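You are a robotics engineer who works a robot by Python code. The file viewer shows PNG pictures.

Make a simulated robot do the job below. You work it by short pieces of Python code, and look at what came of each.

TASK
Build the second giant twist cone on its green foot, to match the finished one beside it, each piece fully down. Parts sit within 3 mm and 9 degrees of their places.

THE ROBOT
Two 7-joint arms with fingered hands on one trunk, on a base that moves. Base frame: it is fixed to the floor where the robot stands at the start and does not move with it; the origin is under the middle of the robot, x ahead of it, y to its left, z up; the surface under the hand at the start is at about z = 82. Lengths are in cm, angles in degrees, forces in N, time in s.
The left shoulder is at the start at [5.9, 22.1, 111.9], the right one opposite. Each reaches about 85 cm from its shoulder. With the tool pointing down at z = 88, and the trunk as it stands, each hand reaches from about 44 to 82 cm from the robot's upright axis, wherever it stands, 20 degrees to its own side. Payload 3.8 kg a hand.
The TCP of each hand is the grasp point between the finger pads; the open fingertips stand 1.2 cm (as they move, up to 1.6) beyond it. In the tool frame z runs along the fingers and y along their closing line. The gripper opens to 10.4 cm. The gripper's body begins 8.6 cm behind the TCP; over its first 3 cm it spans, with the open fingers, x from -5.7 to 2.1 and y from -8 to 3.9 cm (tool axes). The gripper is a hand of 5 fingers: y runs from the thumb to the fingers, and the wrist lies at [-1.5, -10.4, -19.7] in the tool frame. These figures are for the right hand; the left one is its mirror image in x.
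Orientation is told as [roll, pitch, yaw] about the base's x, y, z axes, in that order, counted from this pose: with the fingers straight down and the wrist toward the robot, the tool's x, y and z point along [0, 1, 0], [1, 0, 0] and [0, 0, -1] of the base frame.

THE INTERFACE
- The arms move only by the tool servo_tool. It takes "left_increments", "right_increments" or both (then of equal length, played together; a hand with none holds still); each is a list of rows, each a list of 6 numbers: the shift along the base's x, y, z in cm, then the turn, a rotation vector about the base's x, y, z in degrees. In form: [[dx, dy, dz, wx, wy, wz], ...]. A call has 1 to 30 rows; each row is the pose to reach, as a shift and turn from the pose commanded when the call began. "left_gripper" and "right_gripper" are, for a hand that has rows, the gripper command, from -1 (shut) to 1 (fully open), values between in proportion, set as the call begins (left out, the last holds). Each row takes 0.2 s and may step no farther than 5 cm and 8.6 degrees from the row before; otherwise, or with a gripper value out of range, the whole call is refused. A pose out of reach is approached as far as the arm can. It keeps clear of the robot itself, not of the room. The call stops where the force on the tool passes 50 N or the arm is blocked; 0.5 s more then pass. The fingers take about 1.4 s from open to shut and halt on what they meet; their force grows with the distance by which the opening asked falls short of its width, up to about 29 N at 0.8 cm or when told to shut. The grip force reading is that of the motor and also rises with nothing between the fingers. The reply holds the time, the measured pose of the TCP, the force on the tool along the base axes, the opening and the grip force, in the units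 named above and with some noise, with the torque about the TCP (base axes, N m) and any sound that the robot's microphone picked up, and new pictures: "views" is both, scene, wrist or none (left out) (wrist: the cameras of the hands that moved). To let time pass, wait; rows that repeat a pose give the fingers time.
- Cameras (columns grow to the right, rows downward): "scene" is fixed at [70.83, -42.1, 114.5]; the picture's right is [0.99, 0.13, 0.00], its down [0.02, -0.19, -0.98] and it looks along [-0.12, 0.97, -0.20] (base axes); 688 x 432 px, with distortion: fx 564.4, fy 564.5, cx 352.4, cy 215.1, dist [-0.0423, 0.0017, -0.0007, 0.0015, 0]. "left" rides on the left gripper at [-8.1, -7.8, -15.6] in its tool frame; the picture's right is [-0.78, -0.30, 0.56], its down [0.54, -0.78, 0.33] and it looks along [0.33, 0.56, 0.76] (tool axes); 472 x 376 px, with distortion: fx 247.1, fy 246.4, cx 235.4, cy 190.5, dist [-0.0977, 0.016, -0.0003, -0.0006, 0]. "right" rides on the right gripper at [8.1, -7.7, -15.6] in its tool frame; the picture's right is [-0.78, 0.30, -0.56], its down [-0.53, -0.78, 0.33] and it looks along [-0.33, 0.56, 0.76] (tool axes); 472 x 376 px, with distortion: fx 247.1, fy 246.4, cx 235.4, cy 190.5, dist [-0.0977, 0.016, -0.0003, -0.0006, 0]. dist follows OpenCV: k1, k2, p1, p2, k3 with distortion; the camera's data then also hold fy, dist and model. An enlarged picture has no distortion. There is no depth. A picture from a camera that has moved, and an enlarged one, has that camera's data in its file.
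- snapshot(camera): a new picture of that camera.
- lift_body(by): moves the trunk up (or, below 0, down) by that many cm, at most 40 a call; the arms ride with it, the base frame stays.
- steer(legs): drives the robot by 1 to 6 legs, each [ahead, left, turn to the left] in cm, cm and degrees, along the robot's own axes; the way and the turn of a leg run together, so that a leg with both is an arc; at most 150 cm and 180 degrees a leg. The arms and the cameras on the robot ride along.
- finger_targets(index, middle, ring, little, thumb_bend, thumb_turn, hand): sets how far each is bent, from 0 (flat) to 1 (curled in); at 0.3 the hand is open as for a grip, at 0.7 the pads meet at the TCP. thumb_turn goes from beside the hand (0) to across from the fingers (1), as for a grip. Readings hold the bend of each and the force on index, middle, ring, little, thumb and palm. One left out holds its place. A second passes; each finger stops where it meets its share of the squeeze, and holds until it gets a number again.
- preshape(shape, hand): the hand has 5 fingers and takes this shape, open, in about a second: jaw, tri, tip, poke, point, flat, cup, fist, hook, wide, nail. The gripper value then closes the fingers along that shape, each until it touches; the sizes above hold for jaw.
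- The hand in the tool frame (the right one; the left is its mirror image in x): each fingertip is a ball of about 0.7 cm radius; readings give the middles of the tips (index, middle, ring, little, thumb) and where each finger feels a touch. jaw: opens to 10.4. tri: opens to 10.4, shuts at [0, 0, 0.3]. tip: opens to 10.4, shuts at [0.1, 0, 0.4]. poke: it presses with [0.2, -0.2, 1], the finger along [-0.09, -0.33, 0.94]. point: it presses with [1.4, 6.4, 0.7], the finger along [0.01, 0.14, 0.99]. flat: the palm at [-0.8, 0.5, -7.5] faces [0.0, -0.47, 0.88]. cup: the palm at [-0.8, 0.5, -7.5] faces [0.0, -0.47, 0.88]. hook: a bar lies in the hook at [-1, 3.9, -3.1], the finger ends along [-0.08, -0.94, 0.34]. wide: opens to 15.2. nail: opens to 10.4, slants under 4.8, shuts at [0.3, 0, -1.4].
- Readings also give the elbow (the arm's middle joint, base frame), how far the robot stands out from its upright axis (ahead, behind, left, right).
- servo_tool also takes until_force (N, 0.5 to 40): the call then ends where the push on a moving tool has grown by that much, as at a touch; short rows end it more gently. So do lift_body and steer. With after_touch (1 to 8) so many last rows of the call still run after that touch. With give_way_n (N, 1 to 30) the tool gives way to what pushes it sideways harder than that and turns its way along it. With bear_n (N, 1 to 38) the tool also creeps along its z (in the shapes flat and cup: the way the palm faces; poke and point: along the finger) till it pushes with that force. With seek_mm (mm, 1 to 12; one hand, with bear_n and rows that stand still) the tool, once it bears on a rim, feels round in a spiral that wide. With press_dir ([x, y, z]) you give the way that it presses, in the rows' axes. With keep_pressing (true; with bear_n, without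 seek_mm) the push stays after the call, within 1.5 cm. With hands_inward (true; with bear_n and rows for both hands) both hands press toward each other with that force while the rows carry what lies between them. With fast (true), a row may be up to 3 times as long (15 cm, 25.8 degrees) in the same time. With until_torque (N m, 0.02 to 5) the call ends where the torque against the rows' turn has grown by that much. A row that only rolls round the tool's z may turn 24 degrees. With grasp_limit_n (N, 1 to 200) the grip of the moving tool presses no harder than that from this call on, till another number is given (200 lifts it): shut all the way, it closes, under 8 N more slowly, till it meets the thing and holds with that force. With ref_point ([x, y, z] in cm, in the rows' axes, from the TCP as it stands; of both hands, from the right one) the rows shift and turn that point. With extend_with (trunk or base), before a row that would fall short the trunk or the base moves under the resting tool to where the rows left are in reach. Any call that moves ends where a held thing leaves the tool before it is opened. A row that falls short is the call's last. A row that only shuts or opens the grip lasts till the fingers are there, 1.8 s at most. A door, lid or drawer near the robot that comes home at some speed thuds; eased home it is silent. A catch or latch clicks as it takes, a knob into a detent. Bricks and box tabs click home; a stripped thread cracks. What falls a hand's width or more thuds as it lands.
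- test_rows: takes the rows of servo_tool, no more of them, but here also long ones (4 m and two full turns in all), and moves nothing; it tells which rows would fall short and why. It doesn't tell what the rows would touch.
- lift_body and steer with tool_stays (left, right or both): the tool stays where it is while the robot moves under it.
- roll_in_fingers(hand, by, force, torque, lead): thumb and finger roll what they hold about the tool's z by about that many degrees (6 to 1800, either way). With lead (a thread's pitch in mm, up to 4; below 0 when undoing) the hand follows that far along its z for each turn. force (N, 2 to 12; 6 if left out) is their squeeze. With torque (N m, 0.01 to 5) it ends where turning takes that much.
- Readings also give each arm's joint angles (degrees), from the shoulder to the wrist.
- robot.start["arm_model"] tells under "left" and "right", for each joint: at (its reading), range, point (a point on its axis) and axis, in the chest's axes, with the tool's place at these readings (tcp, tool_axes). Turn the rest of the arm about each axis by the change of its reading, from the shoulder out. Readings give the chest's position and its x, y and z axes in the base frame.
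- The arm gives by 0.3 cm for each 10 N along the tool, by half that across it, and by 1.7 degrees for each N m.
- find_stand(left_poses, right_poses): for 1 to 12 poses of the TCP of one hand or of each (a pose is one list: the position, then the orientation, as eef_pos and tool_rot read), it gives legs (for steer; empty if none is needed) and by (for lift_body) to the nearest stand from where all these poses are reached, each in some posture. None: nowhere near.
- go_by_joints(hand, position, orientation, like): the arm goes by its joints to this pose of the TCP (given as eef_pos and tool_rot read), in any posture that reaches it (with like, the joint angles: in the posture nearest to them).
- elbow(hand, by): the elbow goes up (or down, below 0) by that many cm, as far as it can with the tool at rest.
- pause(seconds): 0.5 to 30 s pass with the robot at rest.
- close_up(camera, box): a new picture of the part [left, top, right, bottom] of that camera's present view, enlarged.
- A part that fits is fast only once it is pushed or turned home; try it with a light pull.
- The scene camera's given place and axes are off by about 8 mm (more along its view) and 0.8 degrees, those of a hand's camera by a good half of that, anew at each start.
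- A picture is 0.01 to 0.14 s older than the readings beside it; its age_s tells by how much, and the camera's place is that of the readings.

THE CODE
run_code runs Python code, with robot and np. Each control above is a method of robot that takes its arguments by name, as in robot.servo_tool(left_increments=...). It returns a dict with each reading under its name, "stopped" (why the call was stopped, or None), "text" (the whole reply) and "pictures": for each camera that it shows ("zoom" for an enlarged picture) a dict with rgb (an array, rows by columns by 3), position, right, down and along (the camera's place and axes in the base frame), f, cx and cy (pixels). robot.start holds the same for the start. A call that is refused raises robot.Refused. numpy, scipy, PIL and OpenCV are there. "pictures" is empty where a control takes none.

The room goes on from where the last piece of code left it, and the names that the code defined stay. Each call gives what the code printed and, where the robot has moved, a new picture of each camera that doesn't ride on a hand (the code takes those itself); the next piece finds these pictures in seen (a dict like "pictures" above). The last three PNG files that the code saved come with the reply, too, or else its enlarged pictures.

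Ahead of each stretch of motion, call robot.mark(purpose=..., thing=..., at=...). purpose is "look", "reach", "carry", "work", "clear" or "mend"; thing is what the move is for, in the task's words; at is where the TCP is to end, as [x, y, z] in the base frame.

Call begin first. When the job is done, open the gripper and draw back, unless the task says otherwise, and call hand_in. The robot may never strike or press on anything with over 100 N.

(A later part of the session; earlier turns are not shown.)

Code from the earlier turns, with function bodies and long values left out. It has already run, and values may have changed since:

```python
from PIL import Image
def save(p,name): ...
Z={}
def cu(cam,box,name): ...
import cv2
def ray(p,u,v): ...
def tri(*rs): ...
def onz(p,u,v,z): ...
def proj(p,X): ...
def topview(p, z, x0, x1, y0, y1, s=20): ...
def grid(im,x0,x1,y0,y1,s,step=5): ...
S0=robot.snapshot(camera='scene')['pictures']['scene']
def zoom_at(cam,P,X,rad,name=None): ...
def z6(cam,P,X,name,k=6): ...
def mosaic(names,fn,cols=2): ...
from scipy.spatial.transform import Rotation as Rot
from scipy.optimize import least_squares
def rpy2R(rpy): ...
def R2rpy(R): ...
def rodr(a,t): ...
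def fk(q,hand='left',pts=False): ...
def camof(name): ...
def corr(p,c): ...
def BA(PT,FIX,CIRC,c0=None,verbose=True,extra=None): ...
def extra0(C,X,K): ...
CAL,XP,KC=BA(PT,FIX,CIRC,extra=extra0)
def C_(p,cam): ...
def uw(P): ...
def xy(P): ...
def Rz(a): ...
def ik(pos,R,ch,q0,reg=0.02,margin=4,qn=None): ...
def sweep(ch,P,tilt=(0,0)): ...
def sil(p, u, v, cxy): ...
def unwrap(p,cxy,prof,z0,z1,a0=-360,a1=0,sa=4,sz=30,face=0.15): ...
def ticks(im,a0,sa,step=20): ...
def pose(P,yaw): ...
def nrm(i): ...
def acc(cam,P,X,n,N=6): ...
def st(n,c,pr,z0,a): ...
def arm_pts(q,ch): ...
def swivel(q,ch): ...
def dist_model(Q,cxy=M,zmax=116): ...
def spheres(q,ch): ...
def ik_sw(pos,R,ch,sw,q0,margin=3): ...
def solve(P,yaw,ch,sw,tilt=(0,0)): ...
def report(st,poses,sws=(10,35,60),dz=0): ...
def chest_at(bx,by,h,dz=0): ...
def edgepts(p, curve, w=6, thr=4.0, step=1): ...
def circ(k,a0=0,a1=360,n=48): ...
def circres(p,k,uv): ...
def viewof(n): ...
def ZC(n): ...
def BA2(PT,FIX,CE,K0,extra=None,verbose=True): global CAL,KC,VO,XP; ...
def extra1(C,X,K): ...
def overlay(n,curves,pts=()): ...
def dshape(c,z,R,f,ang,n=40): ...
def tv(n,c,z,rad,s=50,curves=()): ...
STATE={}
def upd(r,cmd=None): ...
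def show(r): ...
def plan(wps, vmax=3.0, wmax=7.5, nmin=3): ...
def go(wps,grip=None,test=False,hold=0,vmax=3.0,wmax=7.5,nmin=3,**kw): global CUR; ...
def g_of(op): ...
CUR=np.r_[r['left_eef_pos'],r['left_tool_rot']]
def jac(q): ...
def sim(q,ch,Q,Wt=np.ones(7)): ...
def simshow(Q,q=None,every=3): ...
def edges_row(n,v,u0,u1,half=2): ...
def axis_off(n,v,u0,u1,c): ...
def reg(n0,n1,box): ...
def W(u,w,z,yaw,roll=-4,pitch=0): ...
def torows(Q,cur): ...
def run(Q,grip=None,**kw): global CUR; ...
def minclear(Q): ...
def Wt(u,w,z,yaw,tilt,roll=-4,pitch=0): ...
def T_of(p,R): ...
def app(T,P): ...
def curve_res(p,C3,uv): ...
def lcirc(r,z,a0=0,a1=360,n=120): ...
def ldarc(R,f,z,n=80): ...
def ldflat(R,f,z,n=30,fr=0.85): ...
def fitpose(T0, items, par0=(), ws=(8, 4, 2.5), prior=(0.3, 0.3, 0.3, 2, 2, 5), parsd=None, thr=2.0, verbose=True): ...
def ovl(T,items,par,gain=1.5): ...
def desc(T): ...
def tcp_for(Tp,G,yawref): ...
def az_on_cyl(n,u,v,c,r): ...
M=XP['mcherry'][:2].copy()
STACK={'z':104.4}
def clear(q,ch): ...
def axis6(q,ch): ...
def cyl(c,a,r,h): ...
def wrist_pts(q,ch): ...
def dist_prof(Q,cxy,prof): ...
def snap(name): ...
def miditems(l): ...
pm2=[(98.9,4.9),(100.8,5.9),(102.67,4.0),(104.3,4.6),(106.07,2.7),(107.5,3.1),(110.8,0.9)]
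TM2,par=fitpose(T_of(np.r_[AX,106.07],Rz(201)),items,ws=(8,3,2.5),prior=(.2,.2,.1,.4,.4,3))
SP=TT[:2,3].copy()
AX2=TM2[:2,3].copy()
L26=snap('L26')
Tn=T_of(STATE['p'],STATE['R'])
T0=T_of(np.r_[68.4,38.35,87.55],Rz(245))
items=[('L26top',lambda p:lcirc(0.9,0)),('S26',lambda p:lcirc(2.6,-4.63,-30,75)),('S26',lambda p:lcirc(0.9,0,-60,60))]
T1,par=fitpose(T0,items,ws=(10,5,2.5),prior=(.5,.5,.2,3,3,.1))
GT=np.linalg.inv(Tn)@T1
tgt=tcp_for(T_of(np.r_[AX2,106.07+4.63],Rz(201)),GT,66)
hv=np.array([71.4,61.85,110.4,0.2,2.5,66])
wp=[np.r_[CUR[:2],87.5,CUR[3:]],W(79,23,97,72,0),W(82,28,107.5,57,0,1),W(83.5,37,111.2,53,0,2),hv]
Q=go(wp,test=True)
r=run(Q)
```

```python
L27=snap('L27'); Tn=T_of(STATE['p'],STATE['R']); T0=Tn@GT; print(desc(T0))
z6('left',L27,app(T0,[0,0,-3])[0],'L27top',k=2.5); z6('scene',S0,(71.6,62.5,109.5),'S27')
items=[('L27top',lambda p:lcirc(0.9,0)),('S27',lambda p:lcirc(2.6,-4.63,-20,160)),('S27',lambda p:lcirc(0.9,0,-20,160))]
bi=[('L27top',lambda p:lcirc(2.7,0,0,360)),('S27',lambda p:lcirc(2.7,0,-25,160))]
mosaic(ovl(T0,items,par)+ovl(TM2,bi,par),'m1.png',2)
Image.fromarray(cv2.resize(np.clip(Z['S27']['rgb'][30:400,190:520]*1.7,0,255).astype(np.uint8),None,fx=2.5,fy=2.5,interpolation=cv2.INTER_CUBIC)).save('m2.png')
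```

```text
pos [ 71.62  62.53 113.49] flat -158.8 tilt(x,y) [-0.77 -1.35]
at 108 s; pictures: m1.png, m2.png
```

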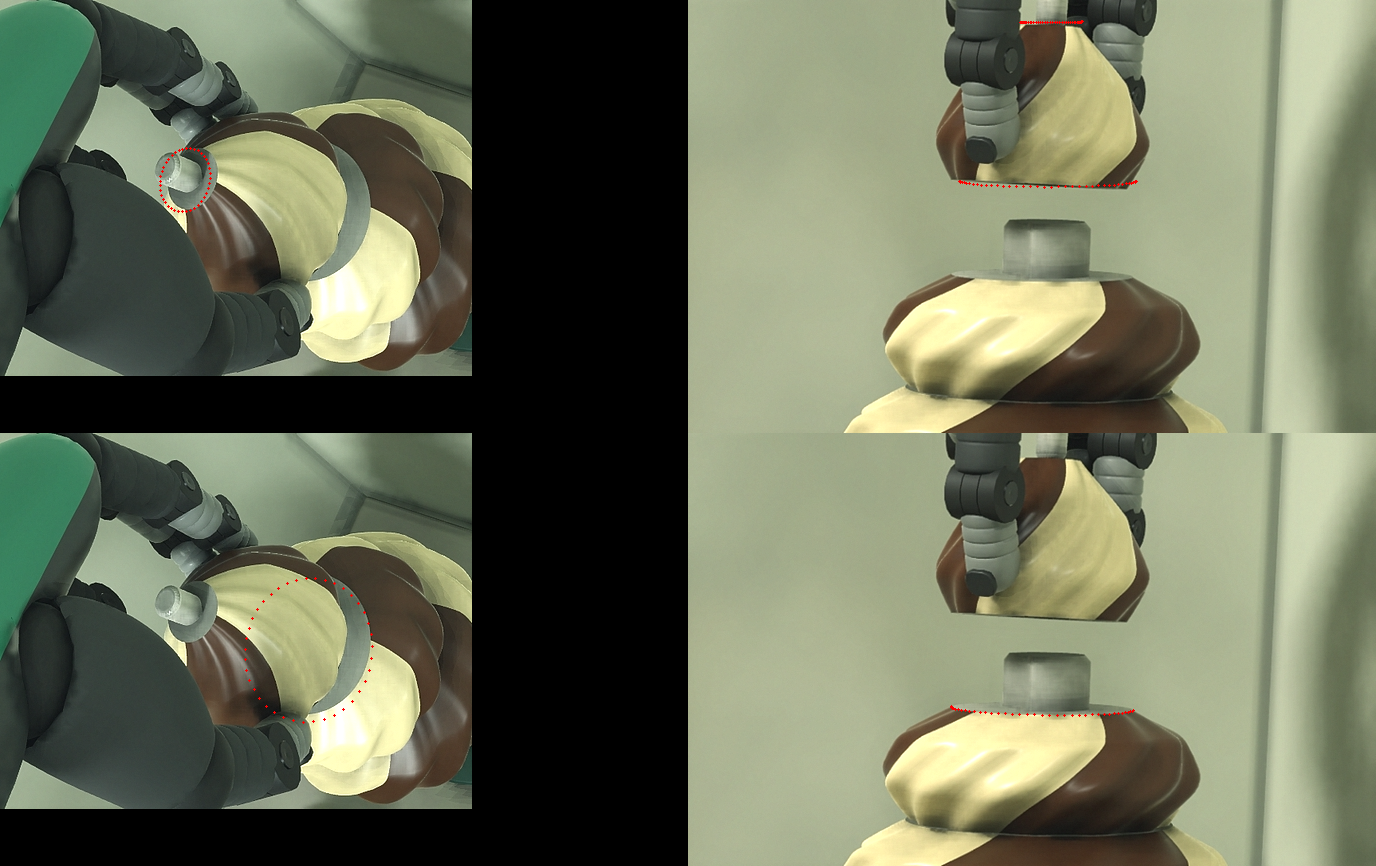

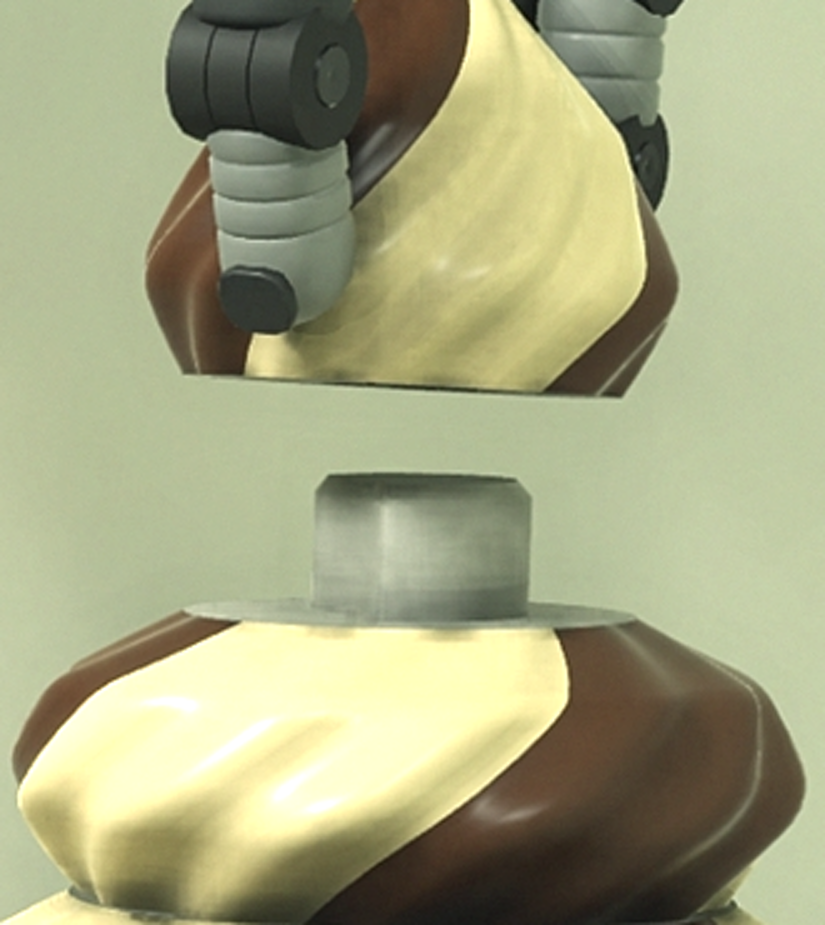

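```python
def Rtilt(tx,ty,yaw): return Rot.from_rotvec(np.radians([-ty,tx,0])).as_matrix()@Rz(yaw)
ps=ZC('S27'); pl_=ZC('L27top')
e_top=edgepts(pl_,app(T_of(T0[:3,3]+[0.1,0.1,-0.1],Rtilt(1.8,3,201)),lcirc(0.9,0)),w=7,thr=4,step=2)
def res(x):
    T=T_of(x[:3],Rtilt(x[3],x[4],201)); c=proj(ps,app(T,lcirc(x[5],-4.63,n=720)))
    r=[(c[c[:,0].argmin()]-(263.0,179.5))/0.6,(c[c[:,0].argmax()]-(439.0,188.7))/0.6]
    near=proj(ps,app(T,[[2.6*np.cos(np.radians(69)),2.6*np.sin(np.radians(69)),-4.63],[-2.6*np.cos(np.radians(69)),-2.6*np.sin(np.radians(69)),-4.63]]))
    r.append([(near[0,1]-183.0)/0.7,(near[1,1]-185.0)/0.7,(x[5]-2.62)/0.05])
    c=proj(ps,app(T,lcirc(0.9,0,n=720))); r.append((c[c[:,0].argmax()]-(391,26))/1.5)
    e=curve_res(pl_,app(T,lcirc(0.9,0)),e_top); r.append(0.5*np.sign(e)*np.sqrt(np.log1p(e**2)))
    return np.concatenate(r)
s=least_squares(res,np.r_[T0[:3,3]+[0.1,0.1,-0.1],1.8,3,2.62]); x=s.x; print(x,s.fun[:9])
T1=T_of(x[:3],Rtilt(x[3],x[4],201)); print(desc(T1),'bottom',app(T1,[0,0,-4.63]))
T2,_=fitpose(TM2,[('L27top',lambda p:lcirc(2.7,0,55,160)),('S27',lambda p:lcirc(2.7,0,-25,160))],ws=(5,2.5),prior=(.2,.2,.05,.2,.2,.1)); print(desc(T2))
# stripe bearing at the bottom edge, against the middle swirl's top edge
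print('top',az_on_cyl('S27',190+543/2.5,30+391/2.5,app(T1,[0,0,-4.63])[0,:2],2.62),az_on_cyl('S27',190+246/2.5,30+376/2.5,app(T1,[0,0,-4.63])[0,:2],2.62))
print('mid',az_on_cyl('S27',190+556/2.5,30+629/2.5,T2[:2,3],2.7),az_on_cyl('S27',190+240/2.5,30+621/2.5,T2[:2,3],2.7))
print('model top',az_on_cyl('S19m',379,260,M,2.62),az_on_cyl('S19m',266,257,M,2.62),'mid',az_on_cyl('S19m',379,262,M,2.7))
mosaic(ovl(T1,items,par),'m1.png',2)
```

```text
[ 71.62  62.56 113.38   2.26   3.16   2.6 ] [-0.01 -0.13  0.15  0.07  0.15  0.05 -0.49  1.54  0.4 ]
pos [ 71.62  62.56 113.38] flat -159.1 tilt(x,y) [2.26 3.16] bottom [[ 71.43  62.3  108.76]]
dx [-0.22 -0.15 -0.01  0.09  0.15  0.  ] sd [0.02 0.01 0.01 0.19 0.17 0.1 ]
[('L27top', 60, 0.13), ('S27', 50, 0.32)]
pos [ 71.76  62.71 106.06] flat -158.5 tilt(x,y) [-0.15  0.05]
top (-52.2, 108.81) (-134.1, 108.93)
mid (-55.1, 106.05) (-142.2, 106.04)
model top (-54.1, 106.07) (-134.0, 106.09) mid (-54.9, 106.02)
at 108 s; pictures: m1.png
```

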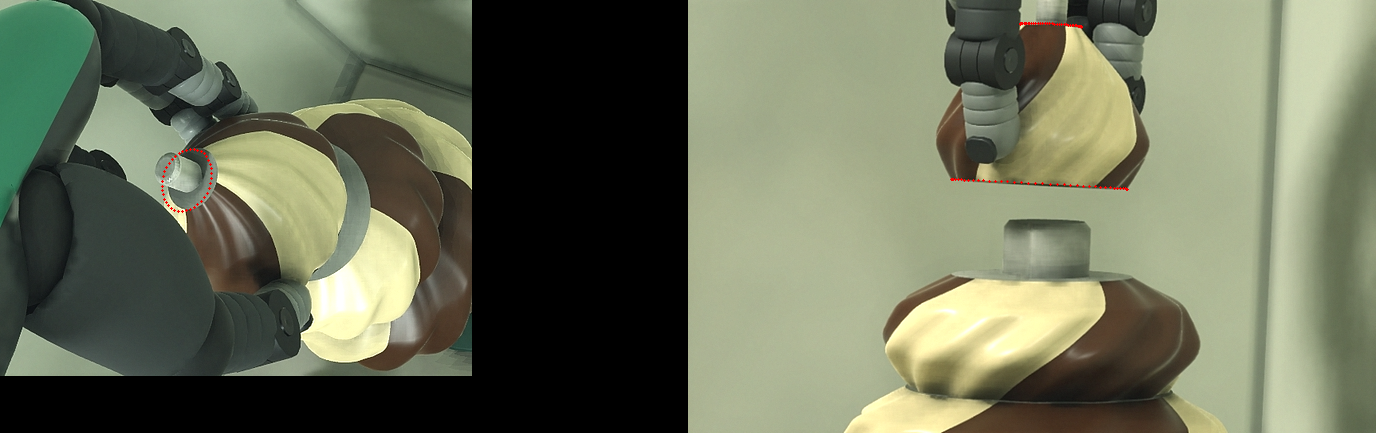

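```python
z6('left',L27,T1[:3,3],'L27d',k=6); pl2=ZC('L27d')
c0=onz(pl_,192.5,176,113.38); print(c0)
Tq=T_of(c0,Rtilt(2.2,3.1,201)); e_top=edgepts(pl2,app(Tq,lcirc(0.9,0)),w=6,thr=3,step=2)
e_mid=edgepts(pl_,app(T2,lcirc(2.7,0,55,160)),w=3,thr=3,step=3); e_mids=edgepts(ps,app(TM2,lcirc(2.7,0,-25,160)),w=3,thr=2,step=3)
def res(x):
    T=T_of(x[:3],Rtilt(x[3],x[4],201)); c=proj(ps,app(T,lcirc(x[5],-4.63,n=720)))
    r=[(c[c[:,0].argmin()]-(263.0,179.5))/0.6,(c[c[:,0].argmax()]-(439.0,188.7))/0.6]
    near=proj(ps,app(T,[[2.6*np.cos(np.radians(69)),2.6*np.sin(np.radians(69)),-4.63],[-2.6*np.cos(np.radians(69)),-2.6*np.sin(np.radians(69)),-4.63]]))
    r.append([(near[0,1]-183.0)/0.7,(near[1,1]-185.0)/0.7,(x[5]-2.62)/0.05])
    c=proj(ps,app(T,lcirc(0.9,0,n=720))); r.append((c[c[:,0].argmax()]-(391,26))/1.5)
    a=dict(pl2); a['position']=pl2['position']+x[9:12]; b=dict(pl_); b['position']=pl_['position']+x[9:12]
    e=curve_res(a,app(T,lcirc(0.9,0)),e_top)/2; r.append(0.6*np.sign(e)*np.sqrt(np.log1p(e**2)))
    Tm=T_of(x[6:9],Rz(201)); e=curve_res(b,app(Tm,lcirc(2.7,0)),e_mid); r.append(0.6*np.sign(e)*np.sqrt(np.log1p(e**2)))
    c=proj(ps,app(Tm,lcirc(2.7,0,n=720))); r.append((c[c[:,0].argmin()]-(263.2,274))/0.7); r.append((c[c[:,0].argmax()]-(444.8,277.6))/0.7)
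    r.append(x[9:12]/0.15); r.append((x[6:8]-[71.65,62.47])/0.12)
    return np.concatenate(r)
s=least_squares(res,np.r_[c0,2.2,3.1,2.62,71.6,62.5,106.06,0,0,0]); x=s.x; print(x,np.sqrt(np.diag(np.linalg.inv(s.jac.T@s.jac))),s.fun[:9])
T1=T_of(x[:3],Rtilt(x[3],x[4],201)); print(desc(T1),'bottom',app(T1,[0,0,-4.63]),'mid',x[6:9])
im=np.clip(Z['L27d']['rgb']*1.4,0,255).astype(np.uint8); a=dict(pl2); a['position']=pl2['position']+x[9:12]
for u,v in proj(a,app(T1,lcirc(0.9,0,n=40))): cv2.circle(im,(int(round(u)),int(round(v))),1,(255,0,0),-1)
Image.fromarray(im).save('m1.png')
```

```text
[ 71.83  62.44 113.38]
[ 71.6   62.33 113.39   2.15   3.21   2.59  71.62  62.6  106.05  -0.14
  -0.17   0.12] [0.02 0.1  0.01 0.21 0.31 0.01 0.01 0.09 0.02 0.02 0.09 0.08] [-0.2   0.17  0.03 -0.2   0.05  0.17 -0.61  1.34  0.12]
pos [ 71.6   62.33 113.39] flat -159.1 tilt(x,y) [2.14 3.21] bottom [[ 71.43  62.07 108.77]] mid [ 71.62  62.6  106.05]
at 108 s; pictures: m1.png
```

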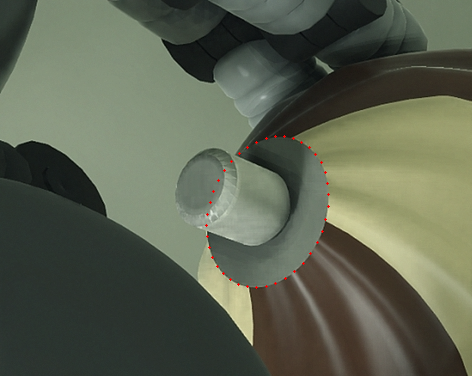

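```python
Ttar=T_of([x[6],x[7]-0.03,108.3+4.63],Rz(200)); D=Ttar@np.linalg.inv(T1)
Tc=D@T_of(CUR[:3],rpy2R(CUR[3:])); h2=np.r_[Tc[:3,3],R2rpy(Tc[:3,:3])]; print(h2)
r=go([h2],nmin=3)
L28=snap('L28'); z6('scene',S0,(71.6,62.5,109),'S28'); z6('left',L28,np.r_[x[6:8],109.5],'L28top',k=2.5)
mosaic([np.clip(Z['S28']['rgb']*1.6,0,255).astype(np.uint8),overlay('L28top',[app(T_of([x[6],x[7],106.06],np.eye(3)),lcirc(2.7,0,n=60)),app(Ttar,lcirc(0.9,0,n=30))])],'m1.png',2)
```

```text
[ 71.52  62.26 109.91  -0.45  -1.31  64.99]
t 109.1 stop None pos [71.53, 62.25, 109.98] rot [-0.4, -1.3, 64.6] F [-0.4, 0.6, -0.9] T [-0.01, -0.02, -0.01]
  open 5.41 grip 8.1 ff [1.4, 6.9, 0.1, 0.0, 8.0, 0.1] tips [[-0.74, 3.83, 0.68], [0.93, 3.59, 0.41], [2.5, -0.36, -6.45], [3.67, -0.66, -6.96], [0.05, -3.08, 0.32]]
  q [20.7, 27.4, 60.2, 98.1, -23.5, -96.1, 21.7] elbow uw [ 51.25  26.79 110.17] sw -5 {'model': 9.9, 'back': 8.2, 'left': 7.2, 'handle': 20.5, 'stack': 10.2} chest [11.77, 13.17, 132.88]
   ["left joints allow a turn about the tool's z of: [140.0, -110.0]"]
at 109 s; pictures: scene, m1.png
```

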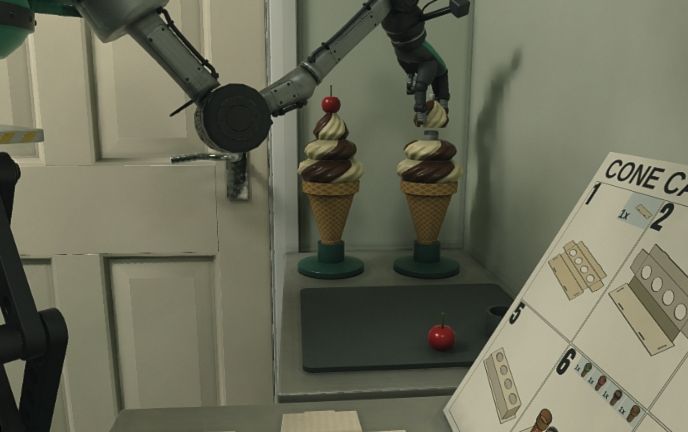

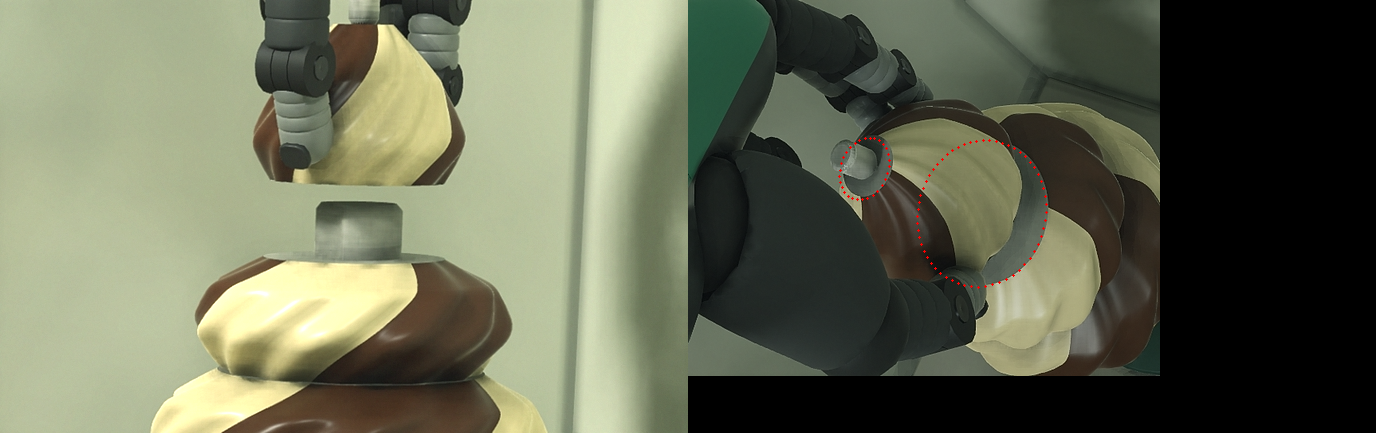

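```python
c=CUR.copy()+[-0.03,-0.03,0,0,0,0]
r=go([c+[0,0,-2.5,0,0,0]],vmax=0.45,until_force=5)
z6('scene',S0,(71.7,62.5,107),'S29'); z6('scene',S0,(54.2,59.6,107),'S29m')
mosaic([np.clip(Z[n]['rgb']*1.5,0,255).astype(np.uint8) for n in ('S29m','S29')],'m1.png',2)
a=unwrap(ZC('S29m'),M,pm2,102,111,-150,-10,sa=6,sz=40); b=unwrap(ZC('S29'),AX2,pm2,102,111,-150,-10,sa=6,sz=40)
mosaic([ticks(np.clip(i*1.5,0,255).astype(np.uint8),-150,6,10) for i in (a,b)],'m2.png',1)
```

```text
t 111.3 stop None pos [71.5, 62.25, 107.61] rot [-0.6, -1.5, 64.8] F [-0.2, -0.6, 3.7] T [0.05, 0.01, 0.01]
  open 5.4 grip 8.3 ff [1.7, 7.1, 0.1, 0.0, 7.7, 0.1] tips [[-0.74, 3.83, 0.68], [0.93, 3.59, 0.41], [2.5, -0.36, -6.45], [3.67, -0.66, -6.96], [0.05, -3.08, 0.32]]
  q [19.2, 24.9, 61.1, 97.7, -23.5, -92.8, 22.7] elbow uw [ 50.28  26.06 109.36] sw -5 {'model': 9.3, 'back': 8.3, 'left': 7.2, 'handle': 20.7, 'stack': 7.9} chest [11.72, 13.13, 132.89]
   ["left joints allow a turn about the tool's z of: [140.0, -110.0]"]
at 111 s; pictures: scene, m1.png, m2.png
```

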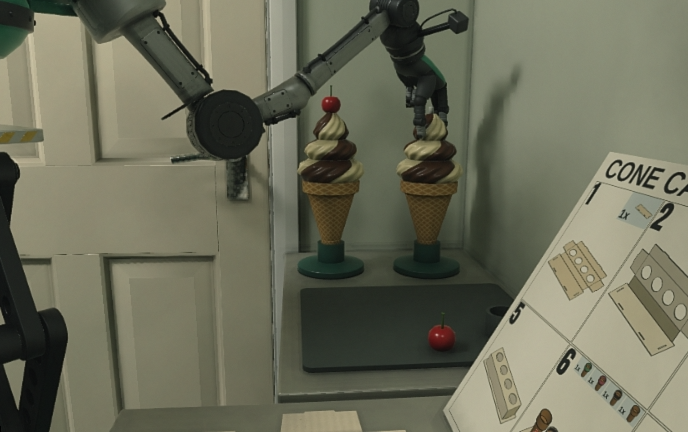

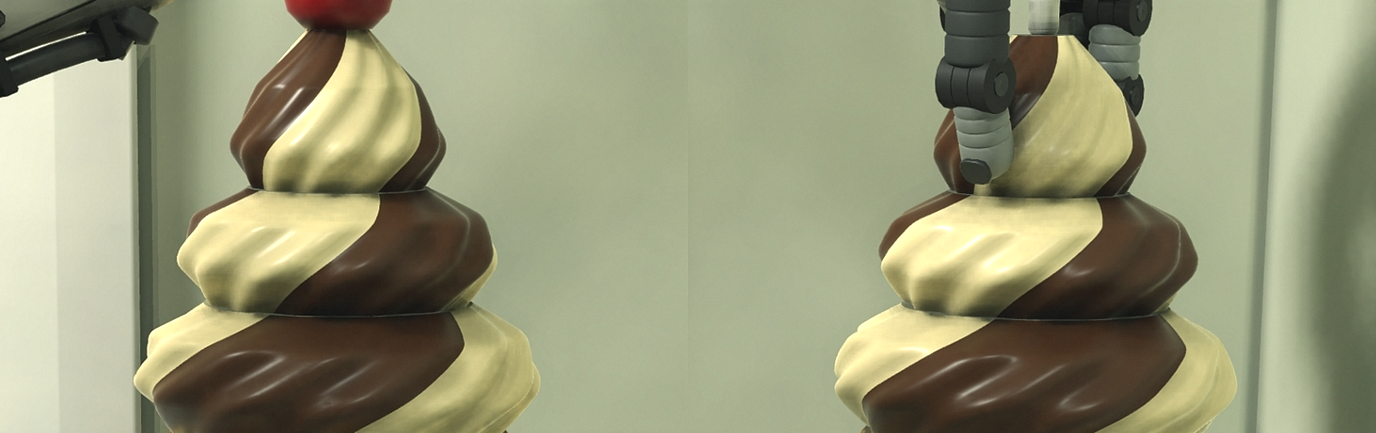

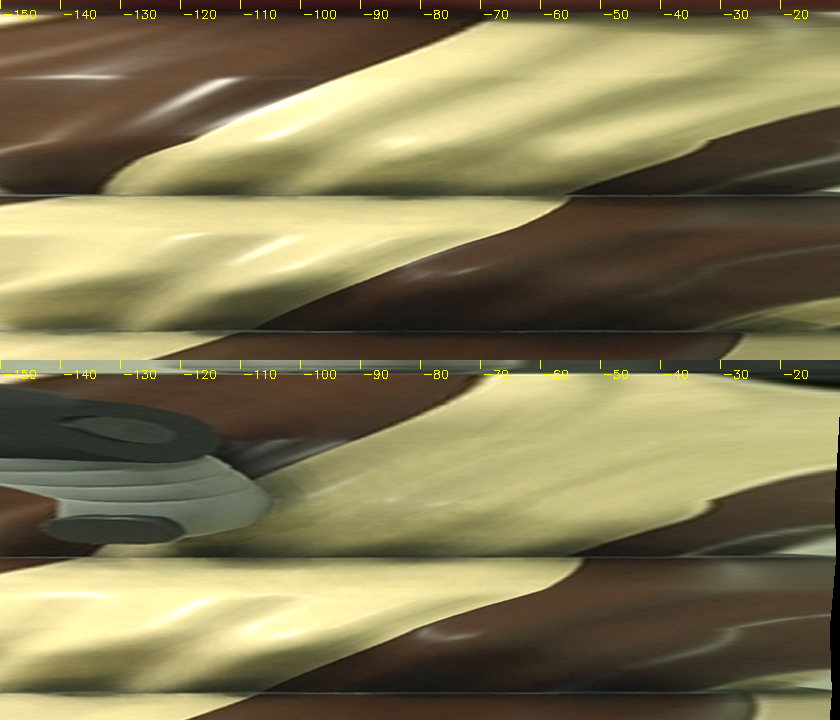

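```python
robot.mark(purpose='clear',thing='top swirl',at=[71.5,62.3,114])
r=robot.servo_tool(left_increments=[[0,0,0,0,0,0]],left_gripper=g_of(9.0)); upd(r); show(r); print(r['left_bend'], r.get('left_touch'))
L30=snap('L30'); z6('scene',S0,(71.7,62.5,109.5),'S30'); z6('left',L30,np.r_[AX2,110.7],'L30d',k=5); z6('left',L30,np.r_[AX2,108],'L30top',k=2.2)
Tq=T_of(np.r_[AX2,110.69],Rz(201))
mosaic([np.clip(Z['S30']['rgb']*1.6,0,255).astype(np.uint8),overlay('L30d',[app(Tq,lcirc(0.9,0,n=30))]),'L30top'],'m1.png',3)
```

```text
t 113.0 stop None pos [71.46, 62.29, 107.44] rot [-0.4, -1.2, 64.6] F [0.2, -1.0, -0.2] T [0.0, 0.02, -0.02]
  open 9.22 grip 0.1 ff [0.0, 0.0, 0.0, 0.0, 0.0, 0.1] tips [[-0.84, 5.55, 0.42], [0.9, 5.19, 0.4], [2.45, -0.72, -5.51], [3.67, -0.8, -6.28], [0.04, -5.24, 0.32]]
  q [19.2, 24.8, 61.2, 97.5, -23.4, -92.7, 22.7] elbow uw [ 50.22  26.24 109.11] sw -5 {'model': 9.3, 'back': 8.2, 'left': 7.3, 'handle': 20.7, 'stack': 7.7} chest [11.76, 13.16, 132.88]
   ["left joints allow a turn about the tool's z of: [140.0, -110.0]"]
[0.32, 0.35, 0.95, 0.97, 0.36, 0.98] None
at 113 s; pictures: scene
```

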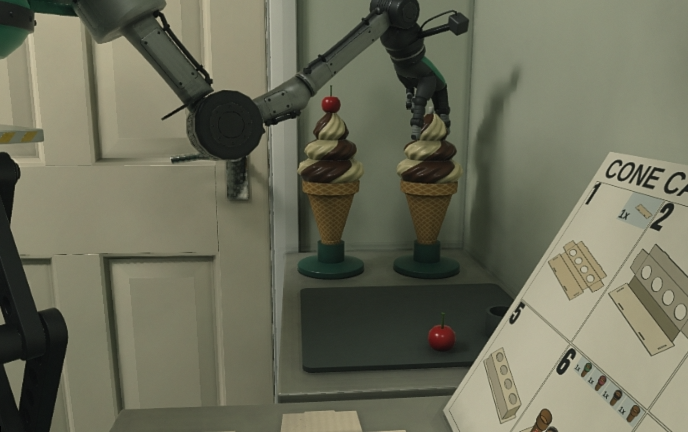

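View /workdir/runs/start0/m1.png

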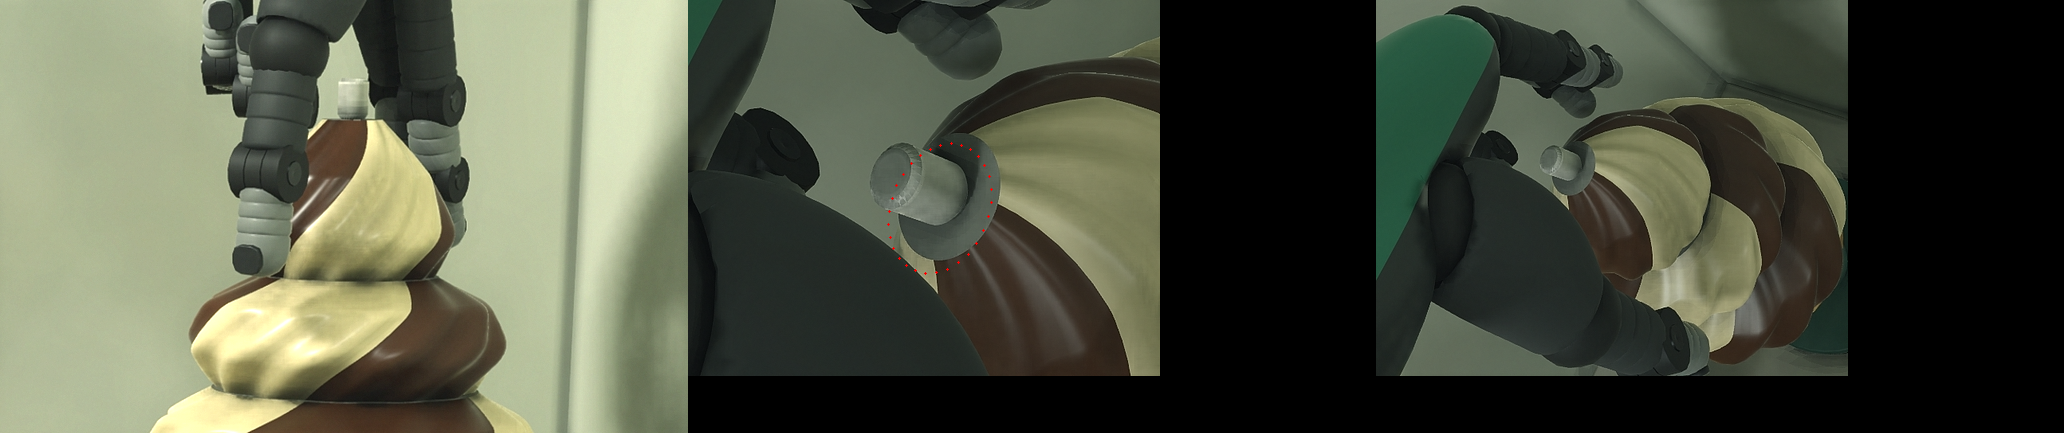

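```python
items=[('L30d',lambda p:lcirc(0.9,0,20,200))]
c0=onz(ZC('L30d'),262,196,110.69); print(c0, axis_off('S30',97,337,368,AX2))
STACK['z']=111.0
CH=(XP['cherry']+XP['stem'])[:2]/2; cu_=uw(np.r_[CH,0]); print(CH,cu_)
wp=[np.r_[CUR[:2],113.6,0,0,CUR[5]],W(83,33,113,48,0),W(79,14,98,40,0),W(cu_[0],cu_[1],90.3,38,0)]
Q=go(wp,test=True); qe=simshow(Q); print([uw(q[:3]).round(1).tolist() for q in Q[:8]])
```

```text
[ 71.84  62.44 110.69] (-0.013, 0.461, 111.3)
[73.5  26.13] [77.57  8.25  0.  ]
20 rows: every row is in reach
left fingertips at the last pose, as now bent (base frame): [[77.7, 30.0, 90.0], [76.2, 30.7, 90.0], [71.1, 27.2, 95.9], [70.2, 27.8, 96.6], [70.2, 22.0, 90.1]]
0 [ 84.   43.8 108.7] 51 [20, 26, 61, 98, -24, -95, 22] e 0.0 sw -5 {'model': 9.7, 'back': 8.2, 'left': 7.3, 'handle': 20.7, 'stack': 6.3}
3 [ 84.   42.9 113.6] 51 [24, 31, 57, 98, -25, -102, 21] e 0.0 sw -5 {'model': 11.3, 'back': 8.2, 'left': 8.2, 'handle': 21.0, 'stack': 11.1}
6 [ 83.  33. 113.] 48 [25, 23, 46, 106, -28, -107, 26] e 0.0 sw -3 {'model': 14.6, 'back': 9.0, 'left': 18.0, 'handle': 24.0, 'stack': 14.9}
9 [ 81.6  25.8 109.8] 45 [22, 15, 39, 110, -31, -107, 32] e 0.0 sw -3 {'model': 16.7, 'back': 10.3, 'left': 25.2, 'handle': 26.2, 'stack': 18.6}
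12 [ 80.2  19.1 103.7] 42 [18, 6, 32, 110, -34, -101, 40] e 0.0 sw -4 {'model': 18.5, 'back': 11.6, 'left': 30.1, 'handle': 27.9, 'stack': 21.4}
15 [78.8 13.2 97.2] 40 [14, 0, 27, 104, -37, -93, 48] e 0.0 sw -7 {'model': 21.8, 'back': 12.8, 'left': 30.1, 'handle': 29.2, 'stack': 24.5}
18 [77.7  8.8 91.1] 38 [13, -4, 23, 96, -40, -86, 57] e 0.0 sw -9 {'model': 26.1, 'back': 13.9, 'left': 30.1, 'handle': 30.1, 'stack': 27.8}
19 [77.6  8.3 90.3] 38 [13, -4, 22, 95, -40, -85, 58] e 0.0 sw -9 {'model': 26.7, 'back': 14.0, 'left': 30.1, 'handle': 30.2, 'stack': 28.3}
[[84.0, 43.8, 108.7], [84.0, 43.8, 111.3], [84.0, 43.8, 113.5], [84.0, 42.9, 113.6], [83.8, 39.9, 113.4], [83.4, 36.2, 113.2], [83.0, 33.0, 113.0], [82.5, 30.5, 112.4]]
at 113 s; pictures: scene
```

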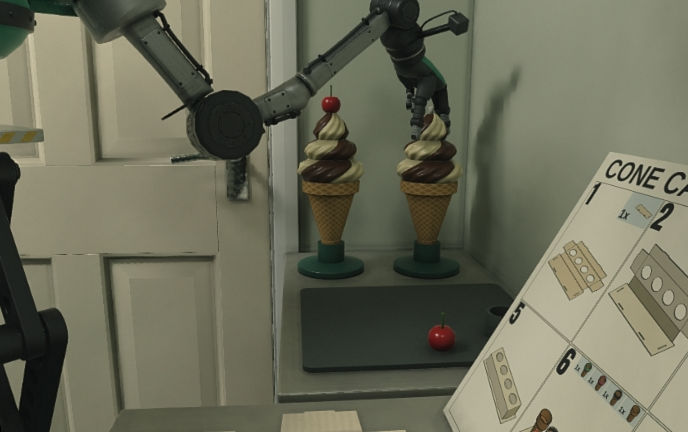

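```python
wp=[np.r_[CUR[:2],114.0,0,0,CUR[5]],W(83,33,113.6,48,0),W(79,14,98,40,0),W(cu_[0],cu_[1],90.0,38,0)]
Q=plan([CUR]+wp)
r=run(Q[:4])
robot.mark(purpose='reach',thing='cherry',at=[float(CH[0]),float(CH[1]),84.65])
r=run(Q[4:],grip=g_of(5.4)); print(r['left_bend'])
```

```text
t 114.3 stop None pos [71.55, 61.44, 114.0] rot [0.2, -0.2, 64.7] F [0.1, -0.4, -0.9] T [-0.04, 0.0, -0.02]
  open 9.04 grip 0.1 ff [0.1, 0.0, 0.0, 0.0, 0.0, 0.0] tips [[-0.92, 5.19, 0.46], [0.9, 5.19, 0.4], [2.45, -0.72, -5.51], [3.67, -0.8, -6.28], [0.04, -5.24, 0.32]]
  q [24.6, 31.4, 57.2, 98.2, -24.8, -102.4, 20.1] elbow uw [ 53.34  26.77 112.06] sw -5 {'model': 11.3, 'back': 8.3, 'left': 8.0, 'handle': 21.1, 'stack': 11.5} chest [11.77, 13.14, 132.88]
   ["left joints allow a turn about the tool's z of: [140.0, -100.0]"]
t 118.1 stop None pos [73.55, 26.25, 90.05] rot [0.1, 0.0, 51.4] F [-0.8, 0.5, -0.5] T [0.01, -0.01, -0.02]
  open 5.29 grip 0.1 ff [0.1, 0.0, 0.1, 0.0, 0.0, 0.0] tips [[-0.95, 3.42, 0.43], [0.85, 3.49, 0.45], [2.45, -0.72, -5.51], [3.64, -0.85, -6.23], [-0.07, -3.49, 0.33]]
  q [7.9, 12.1, 8.7, 94.4, -24.7, -92.3, 70.5] elbow uw [ 42.2   22.65 105.07] sw 12 {'model': 21.3, 'back': 14.0, 'left': 28.9, 'handle': 23.4, 'stack': 28.1} chest [11.76, 13.16, 132.92]
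   ["left joints allow a turn about the tool's z of: [240.0, -120.0]"]
[0.49, 0.5, 0.95, 0.96, 0.5, 1.0]
at 118 s; pictures: scene
```

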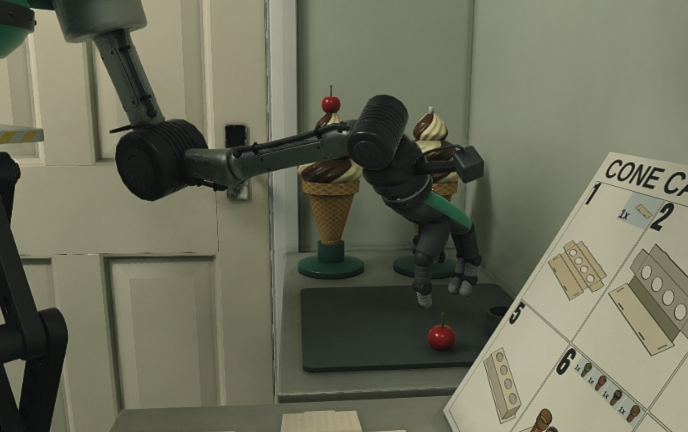

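```python
L31=snap('L31'); z6('left',L31,np.r_[CH,85.5],'L31ch',k=4); z6('scene',S0,np.r_[CH,87],'S31',k=5)
cs=[circ(np.r_[CH,84.28,1.68],n=30),circ(np.r_[CH,87.57,0.2],n=8)]
mosaic([overlay('L31ch',cs),overlay('S31',cs)],'m1.png',2)
```

```text
at 118 s; pictures: m1.png
```

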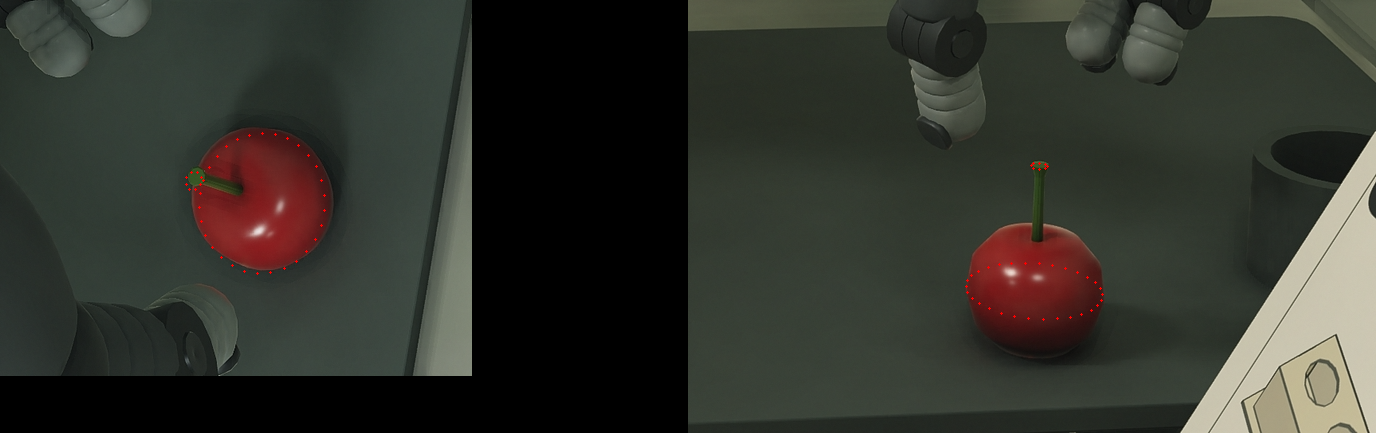

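```python
yd=np.array([np.cos(np.radians(51.5)),np.sin(np.radians(51.5))]); gp=CH+0.17*yd
r=go([[gp[0],gp[1],84.68,0,0,51.5]],vmax=1.0,until_force=4)
if not r['stopped']:
    r=robot.servo_tool(left_increments=[[0,0,0,0,0,0]],left_gripper=-1,grasp_limit_n=8); upd(r); show(r); print(r['left_bend'], r.get('left_touch'))
L32=snap('L32'); z6('left',L32,np.r_[CH,85.5],'L32ch',k=3.5); z6('scene',S0,np.r_[CH,86],'S32',k=6)
mosaic([overlay('L32ch',cs),overlay('S32',cs)],'m1.png',2)
```

```text
t 120.7 stop None pos [73.53, 26.2, 84.66] rot [0.1, 0.0, 51.4] F [-0.4, 0.6, 0.7] T [0.04, -0.02, 0.01]
  open 5.29 grip 0.1 ff [0.0, 0.1, 0.0, 0.0, 0.0, 0.0] tips [[-0.95, 3.42, 0.43], [0.85, 3.49, 0.45], [2.45, -0.72, -5.51], [3.64, -0.85, -6.23], [-0.07, -3.49, 0.33]]
  q [7.3, 11.7, 7.6, 86.0, -25.1, -84.6, 75.3] elbow uw [ 41.82  22.64 104.92] sw 13 {'model': 21.6, 'back': 13.9, 'left': 28.8, 'handle': 23.4, 'stack': 28.3} chest [11.76, 13.15, 132.88]
   ["left joints allow a turn about the tool's z of: [190.0, -90.0]"]
t 122.7 stop None pos [73.53, 26.19, 84.71] rot [0.0, 0.0, 51.4] F [0.1, -0.3, 0.4] T [-0.02, -0.01, -0.01]
  open 2.56 grip 5.5 ff [2.4, 1.9, 0.0, 0.0, 4.9, 0.0] tips [[-0.88, 1.93, 0.4], [0.8, 1.82, 0.37], [2.5, -0.73, -5.98], [3.6, -0.79, -6.55], [-0.02, -2.27, 0.31]]
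  q [7.3, 11.7, 7.6, 86.1, -25.1, -84.6, 75.3] elbow uw [ 41.82  22.64 104.92] sw 13 {'model': 21.6, 'back': 13.9, 'left': 28.9, 'handle': 23.4, 'stack': 28.3} chest [11.75, 13.15, 132.88]
   ["left joints allow a turn about the tool's z of: [190.0, -90.0]"]
[0.6, 0.61, 0.98, 0.99, 0.59, 1.0] [[-0.61, 1.53, 0.58], [0.54, 1.5, 0.5], None, None, [0.07, -1.74, 0.35]]
at 123 s; pictures: scene, m1.png
```

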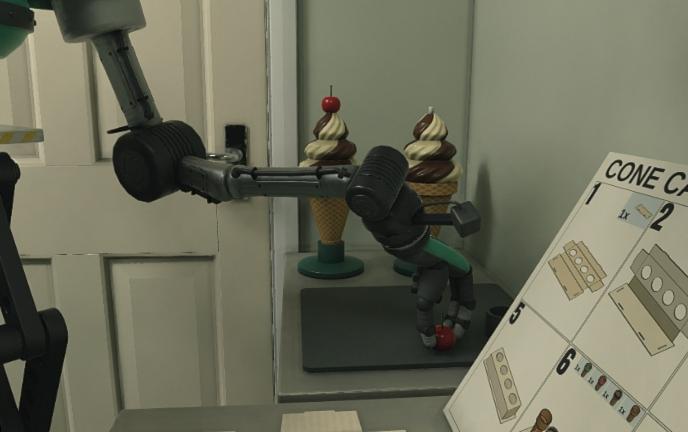

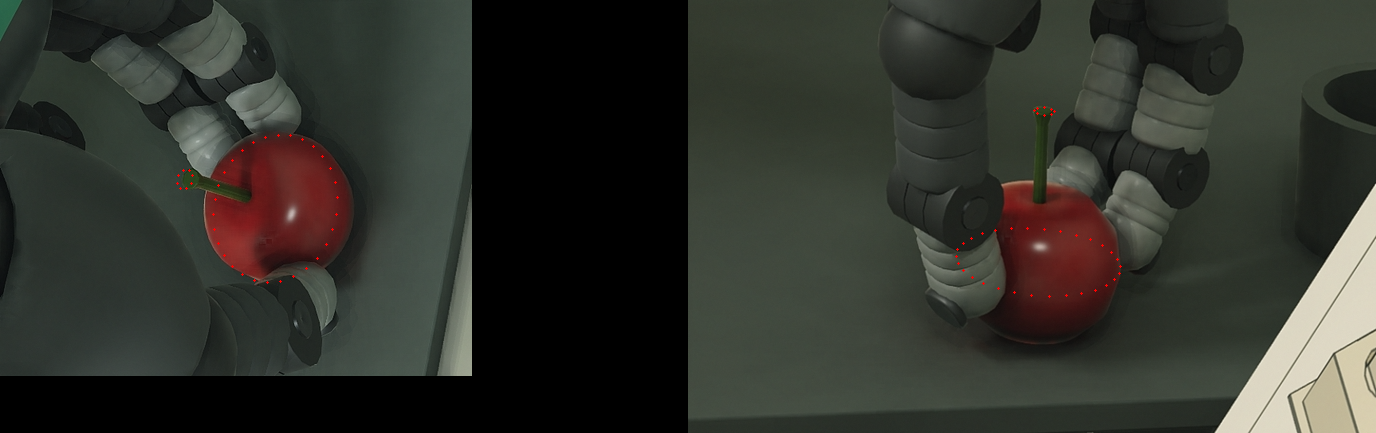

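```python
GC=np.linalg.inv(T_of(STATE['p'],STATE['R']))@T_of(np.r_[CH,82.87],np.eye(3)); print(desc(GC))
hv=np.array([71.6,62.5,114.5,0,0,60])
wp=[np.r_[CUR[:2],87.8,CUR[3:]],W(79.5,15,100,40,0),W(82.5,29,112.5,44,0),W(84,39,115,46,0),hv]
Q=go(wp,test=True); qe=simshow(Q); mc=minclear(Q)
if min(mc.values())>4:
    robot.mark(purpose='carry',thing='cherry onto the top swirl',at=[71.6,62.5,112.5])
    r=run(Q)
```

```text
pos [-0.01 -0.06  1.84] flat 141.4 tilt(x,y) [0. 0.]
20 rows: every row is in reach
left fingertips at the last pose, as now bent (base frame): [[73.4, 63.7, 114.2], [71.8, 64.5, 114.2], [69.1, 63.2, 120.6], [68.1, 63.6, 121.2], [70.5, 60.5, 114.3]]
0 [77.7  8.4 85.7] 38 [7, 12, 8, 87, -25, -86, 75] e 0.0 sw 13 {'model': 21.5, 'back': 13.9, 'left': 28.9, 'handle': 23.4, 'stack': 28.2}
3 [78.1  9.9 92.9] 38 [8, 14, 10, 98, -23, -96, 68] e 0.0 sw 14 {'model': 20.4, 'back': 13.4, 'left': 28.1, 'handle': 22.7, 'stack': 26.9}
6 [ 79.5  15.  100.1] 40 [8, 19, 18, 107, -19, -104, 60] e 0.0 sw 16 {'model': 17.8, 'back': 12.1, 'left': 26.2, 'handle': 20.9, 'stack': 23.8}
9 [ 80.8  20.8 106.7] 42 [10, 25, 26, 111, -14, -111, 52] e 0.0 sw 18 {'model': 15.2, 'back': 10.9, 'left': 24.3, 'handle': 19.3, 'stack': 21.1}
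12 [ 82.2  27.6 111.8] 44 [12, 32, 35, 110, -10, -113, 44] e 0.0 sw 18 {'model': 12.8, 'back': 9.6, 'left': 22.0, 'handle': 17.7, 'stack': 18.0}
15 [ 83.6  35.5 114.6] 45 [11, 38, 46, 105, -6, -111, 37] e 0.0 sw 17 {'model': 10.7, 'back': 8.3, 'left': 15.5, 'handle': 16.0, 'stack': 14.6}
18 [ 84.2  43.1 114.7] 46 [8, 41, 56, 98, -4, -105, 30] e 0.0 sw 15 {'model': 7.7, 'back': 7.7, 'left': 7.9, 'handle': 14.6, 'stack': 12.1}
19 [ 84.2  44.1 114.5] 46 [8, 41, 57, 97, -4, -105, 29] e 0.0 sw 15 {'model': 7.3, 'back': 7.7, 'left': 6.9, 'handle': 14.4, 'stack': 11.8}
t 127.2 stop None pos [71.65, 62.45, 114.64] rot [0.2, -0.3, 60.0] F [0.5, -0.3, 0.4] T [-0.01, 0.01, 0.06]
  open 2.6 grip 8.2 ff [3.7, 2.9, 0.0, 0.0, 6.7, 0.1] tips [[-0.88, 1.97, 0.37], [0.97, 1.85, 0.38], [2.47, -0.46, -6.45], [3.7, -0.59, -6.99], [-0.02, -2.27, 0.31]]
  q [7.9, 41.1, 57.1, 97.5, -4.2, -104.3, 28.9] elbow uw [ 50.96  34.64 112.93] sw 14 {'model': 7.3, 'back': 7.7, 'left': 6.8, 'handle': 14.4, 'stack': 11.9} chest [11.76, 13.16, 132.94]
   ["left joints allow a turn about the tool's z of: [130.0, -100.0]"]
at 127 s; pictures: scene
```

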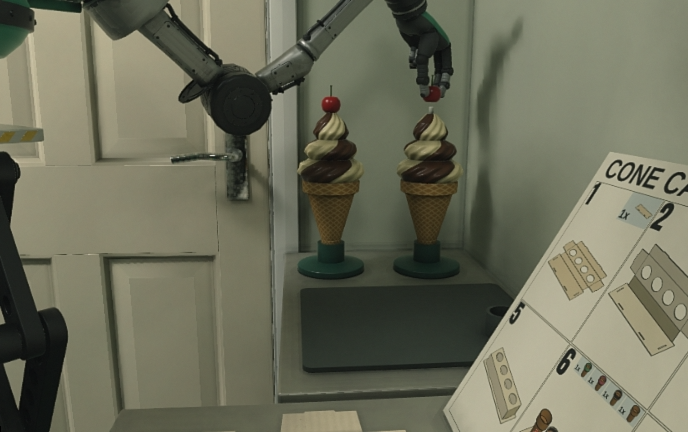

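```python
L33=snap('L33'); Tn=T_of(STATE['p'],STATE['R']); T0=Tn@GC; print(desc(T0))
z6('left',L33,app(T0,[0,0,0.5])[0],'L33ch',k=3.2); z6('scene',S0,(71.6,62.5,113),'S33')
cs=[app(T0,lcirc(1.68,1.41,n=30)),app(T0,lcirc(.2,4.7,n=8)),circ([71.6,62.5,110.69,0.9],n=24),circ([71.6,62.5,106.06,2.7],n=50)]
mosaic([overlay('L33ch',cs),'L33ch'],'m1.png',2)
Image.fromarray(cv2.resize(np.clip(Z['S33']['rgb'][30:400,190:520]*1.7,0,255).astype(np.uint8),None,fx=2.5,fy=2.5,interpolation=cv2.INTER_CUBIC)).save('m2.png')
```

```text
pos [ 71.63  62.4  112.8 ] flat 8.6 tilt(x,y) [ 0.02 -0.36]
at 127 s; pictures: m1.png, m2.png
```

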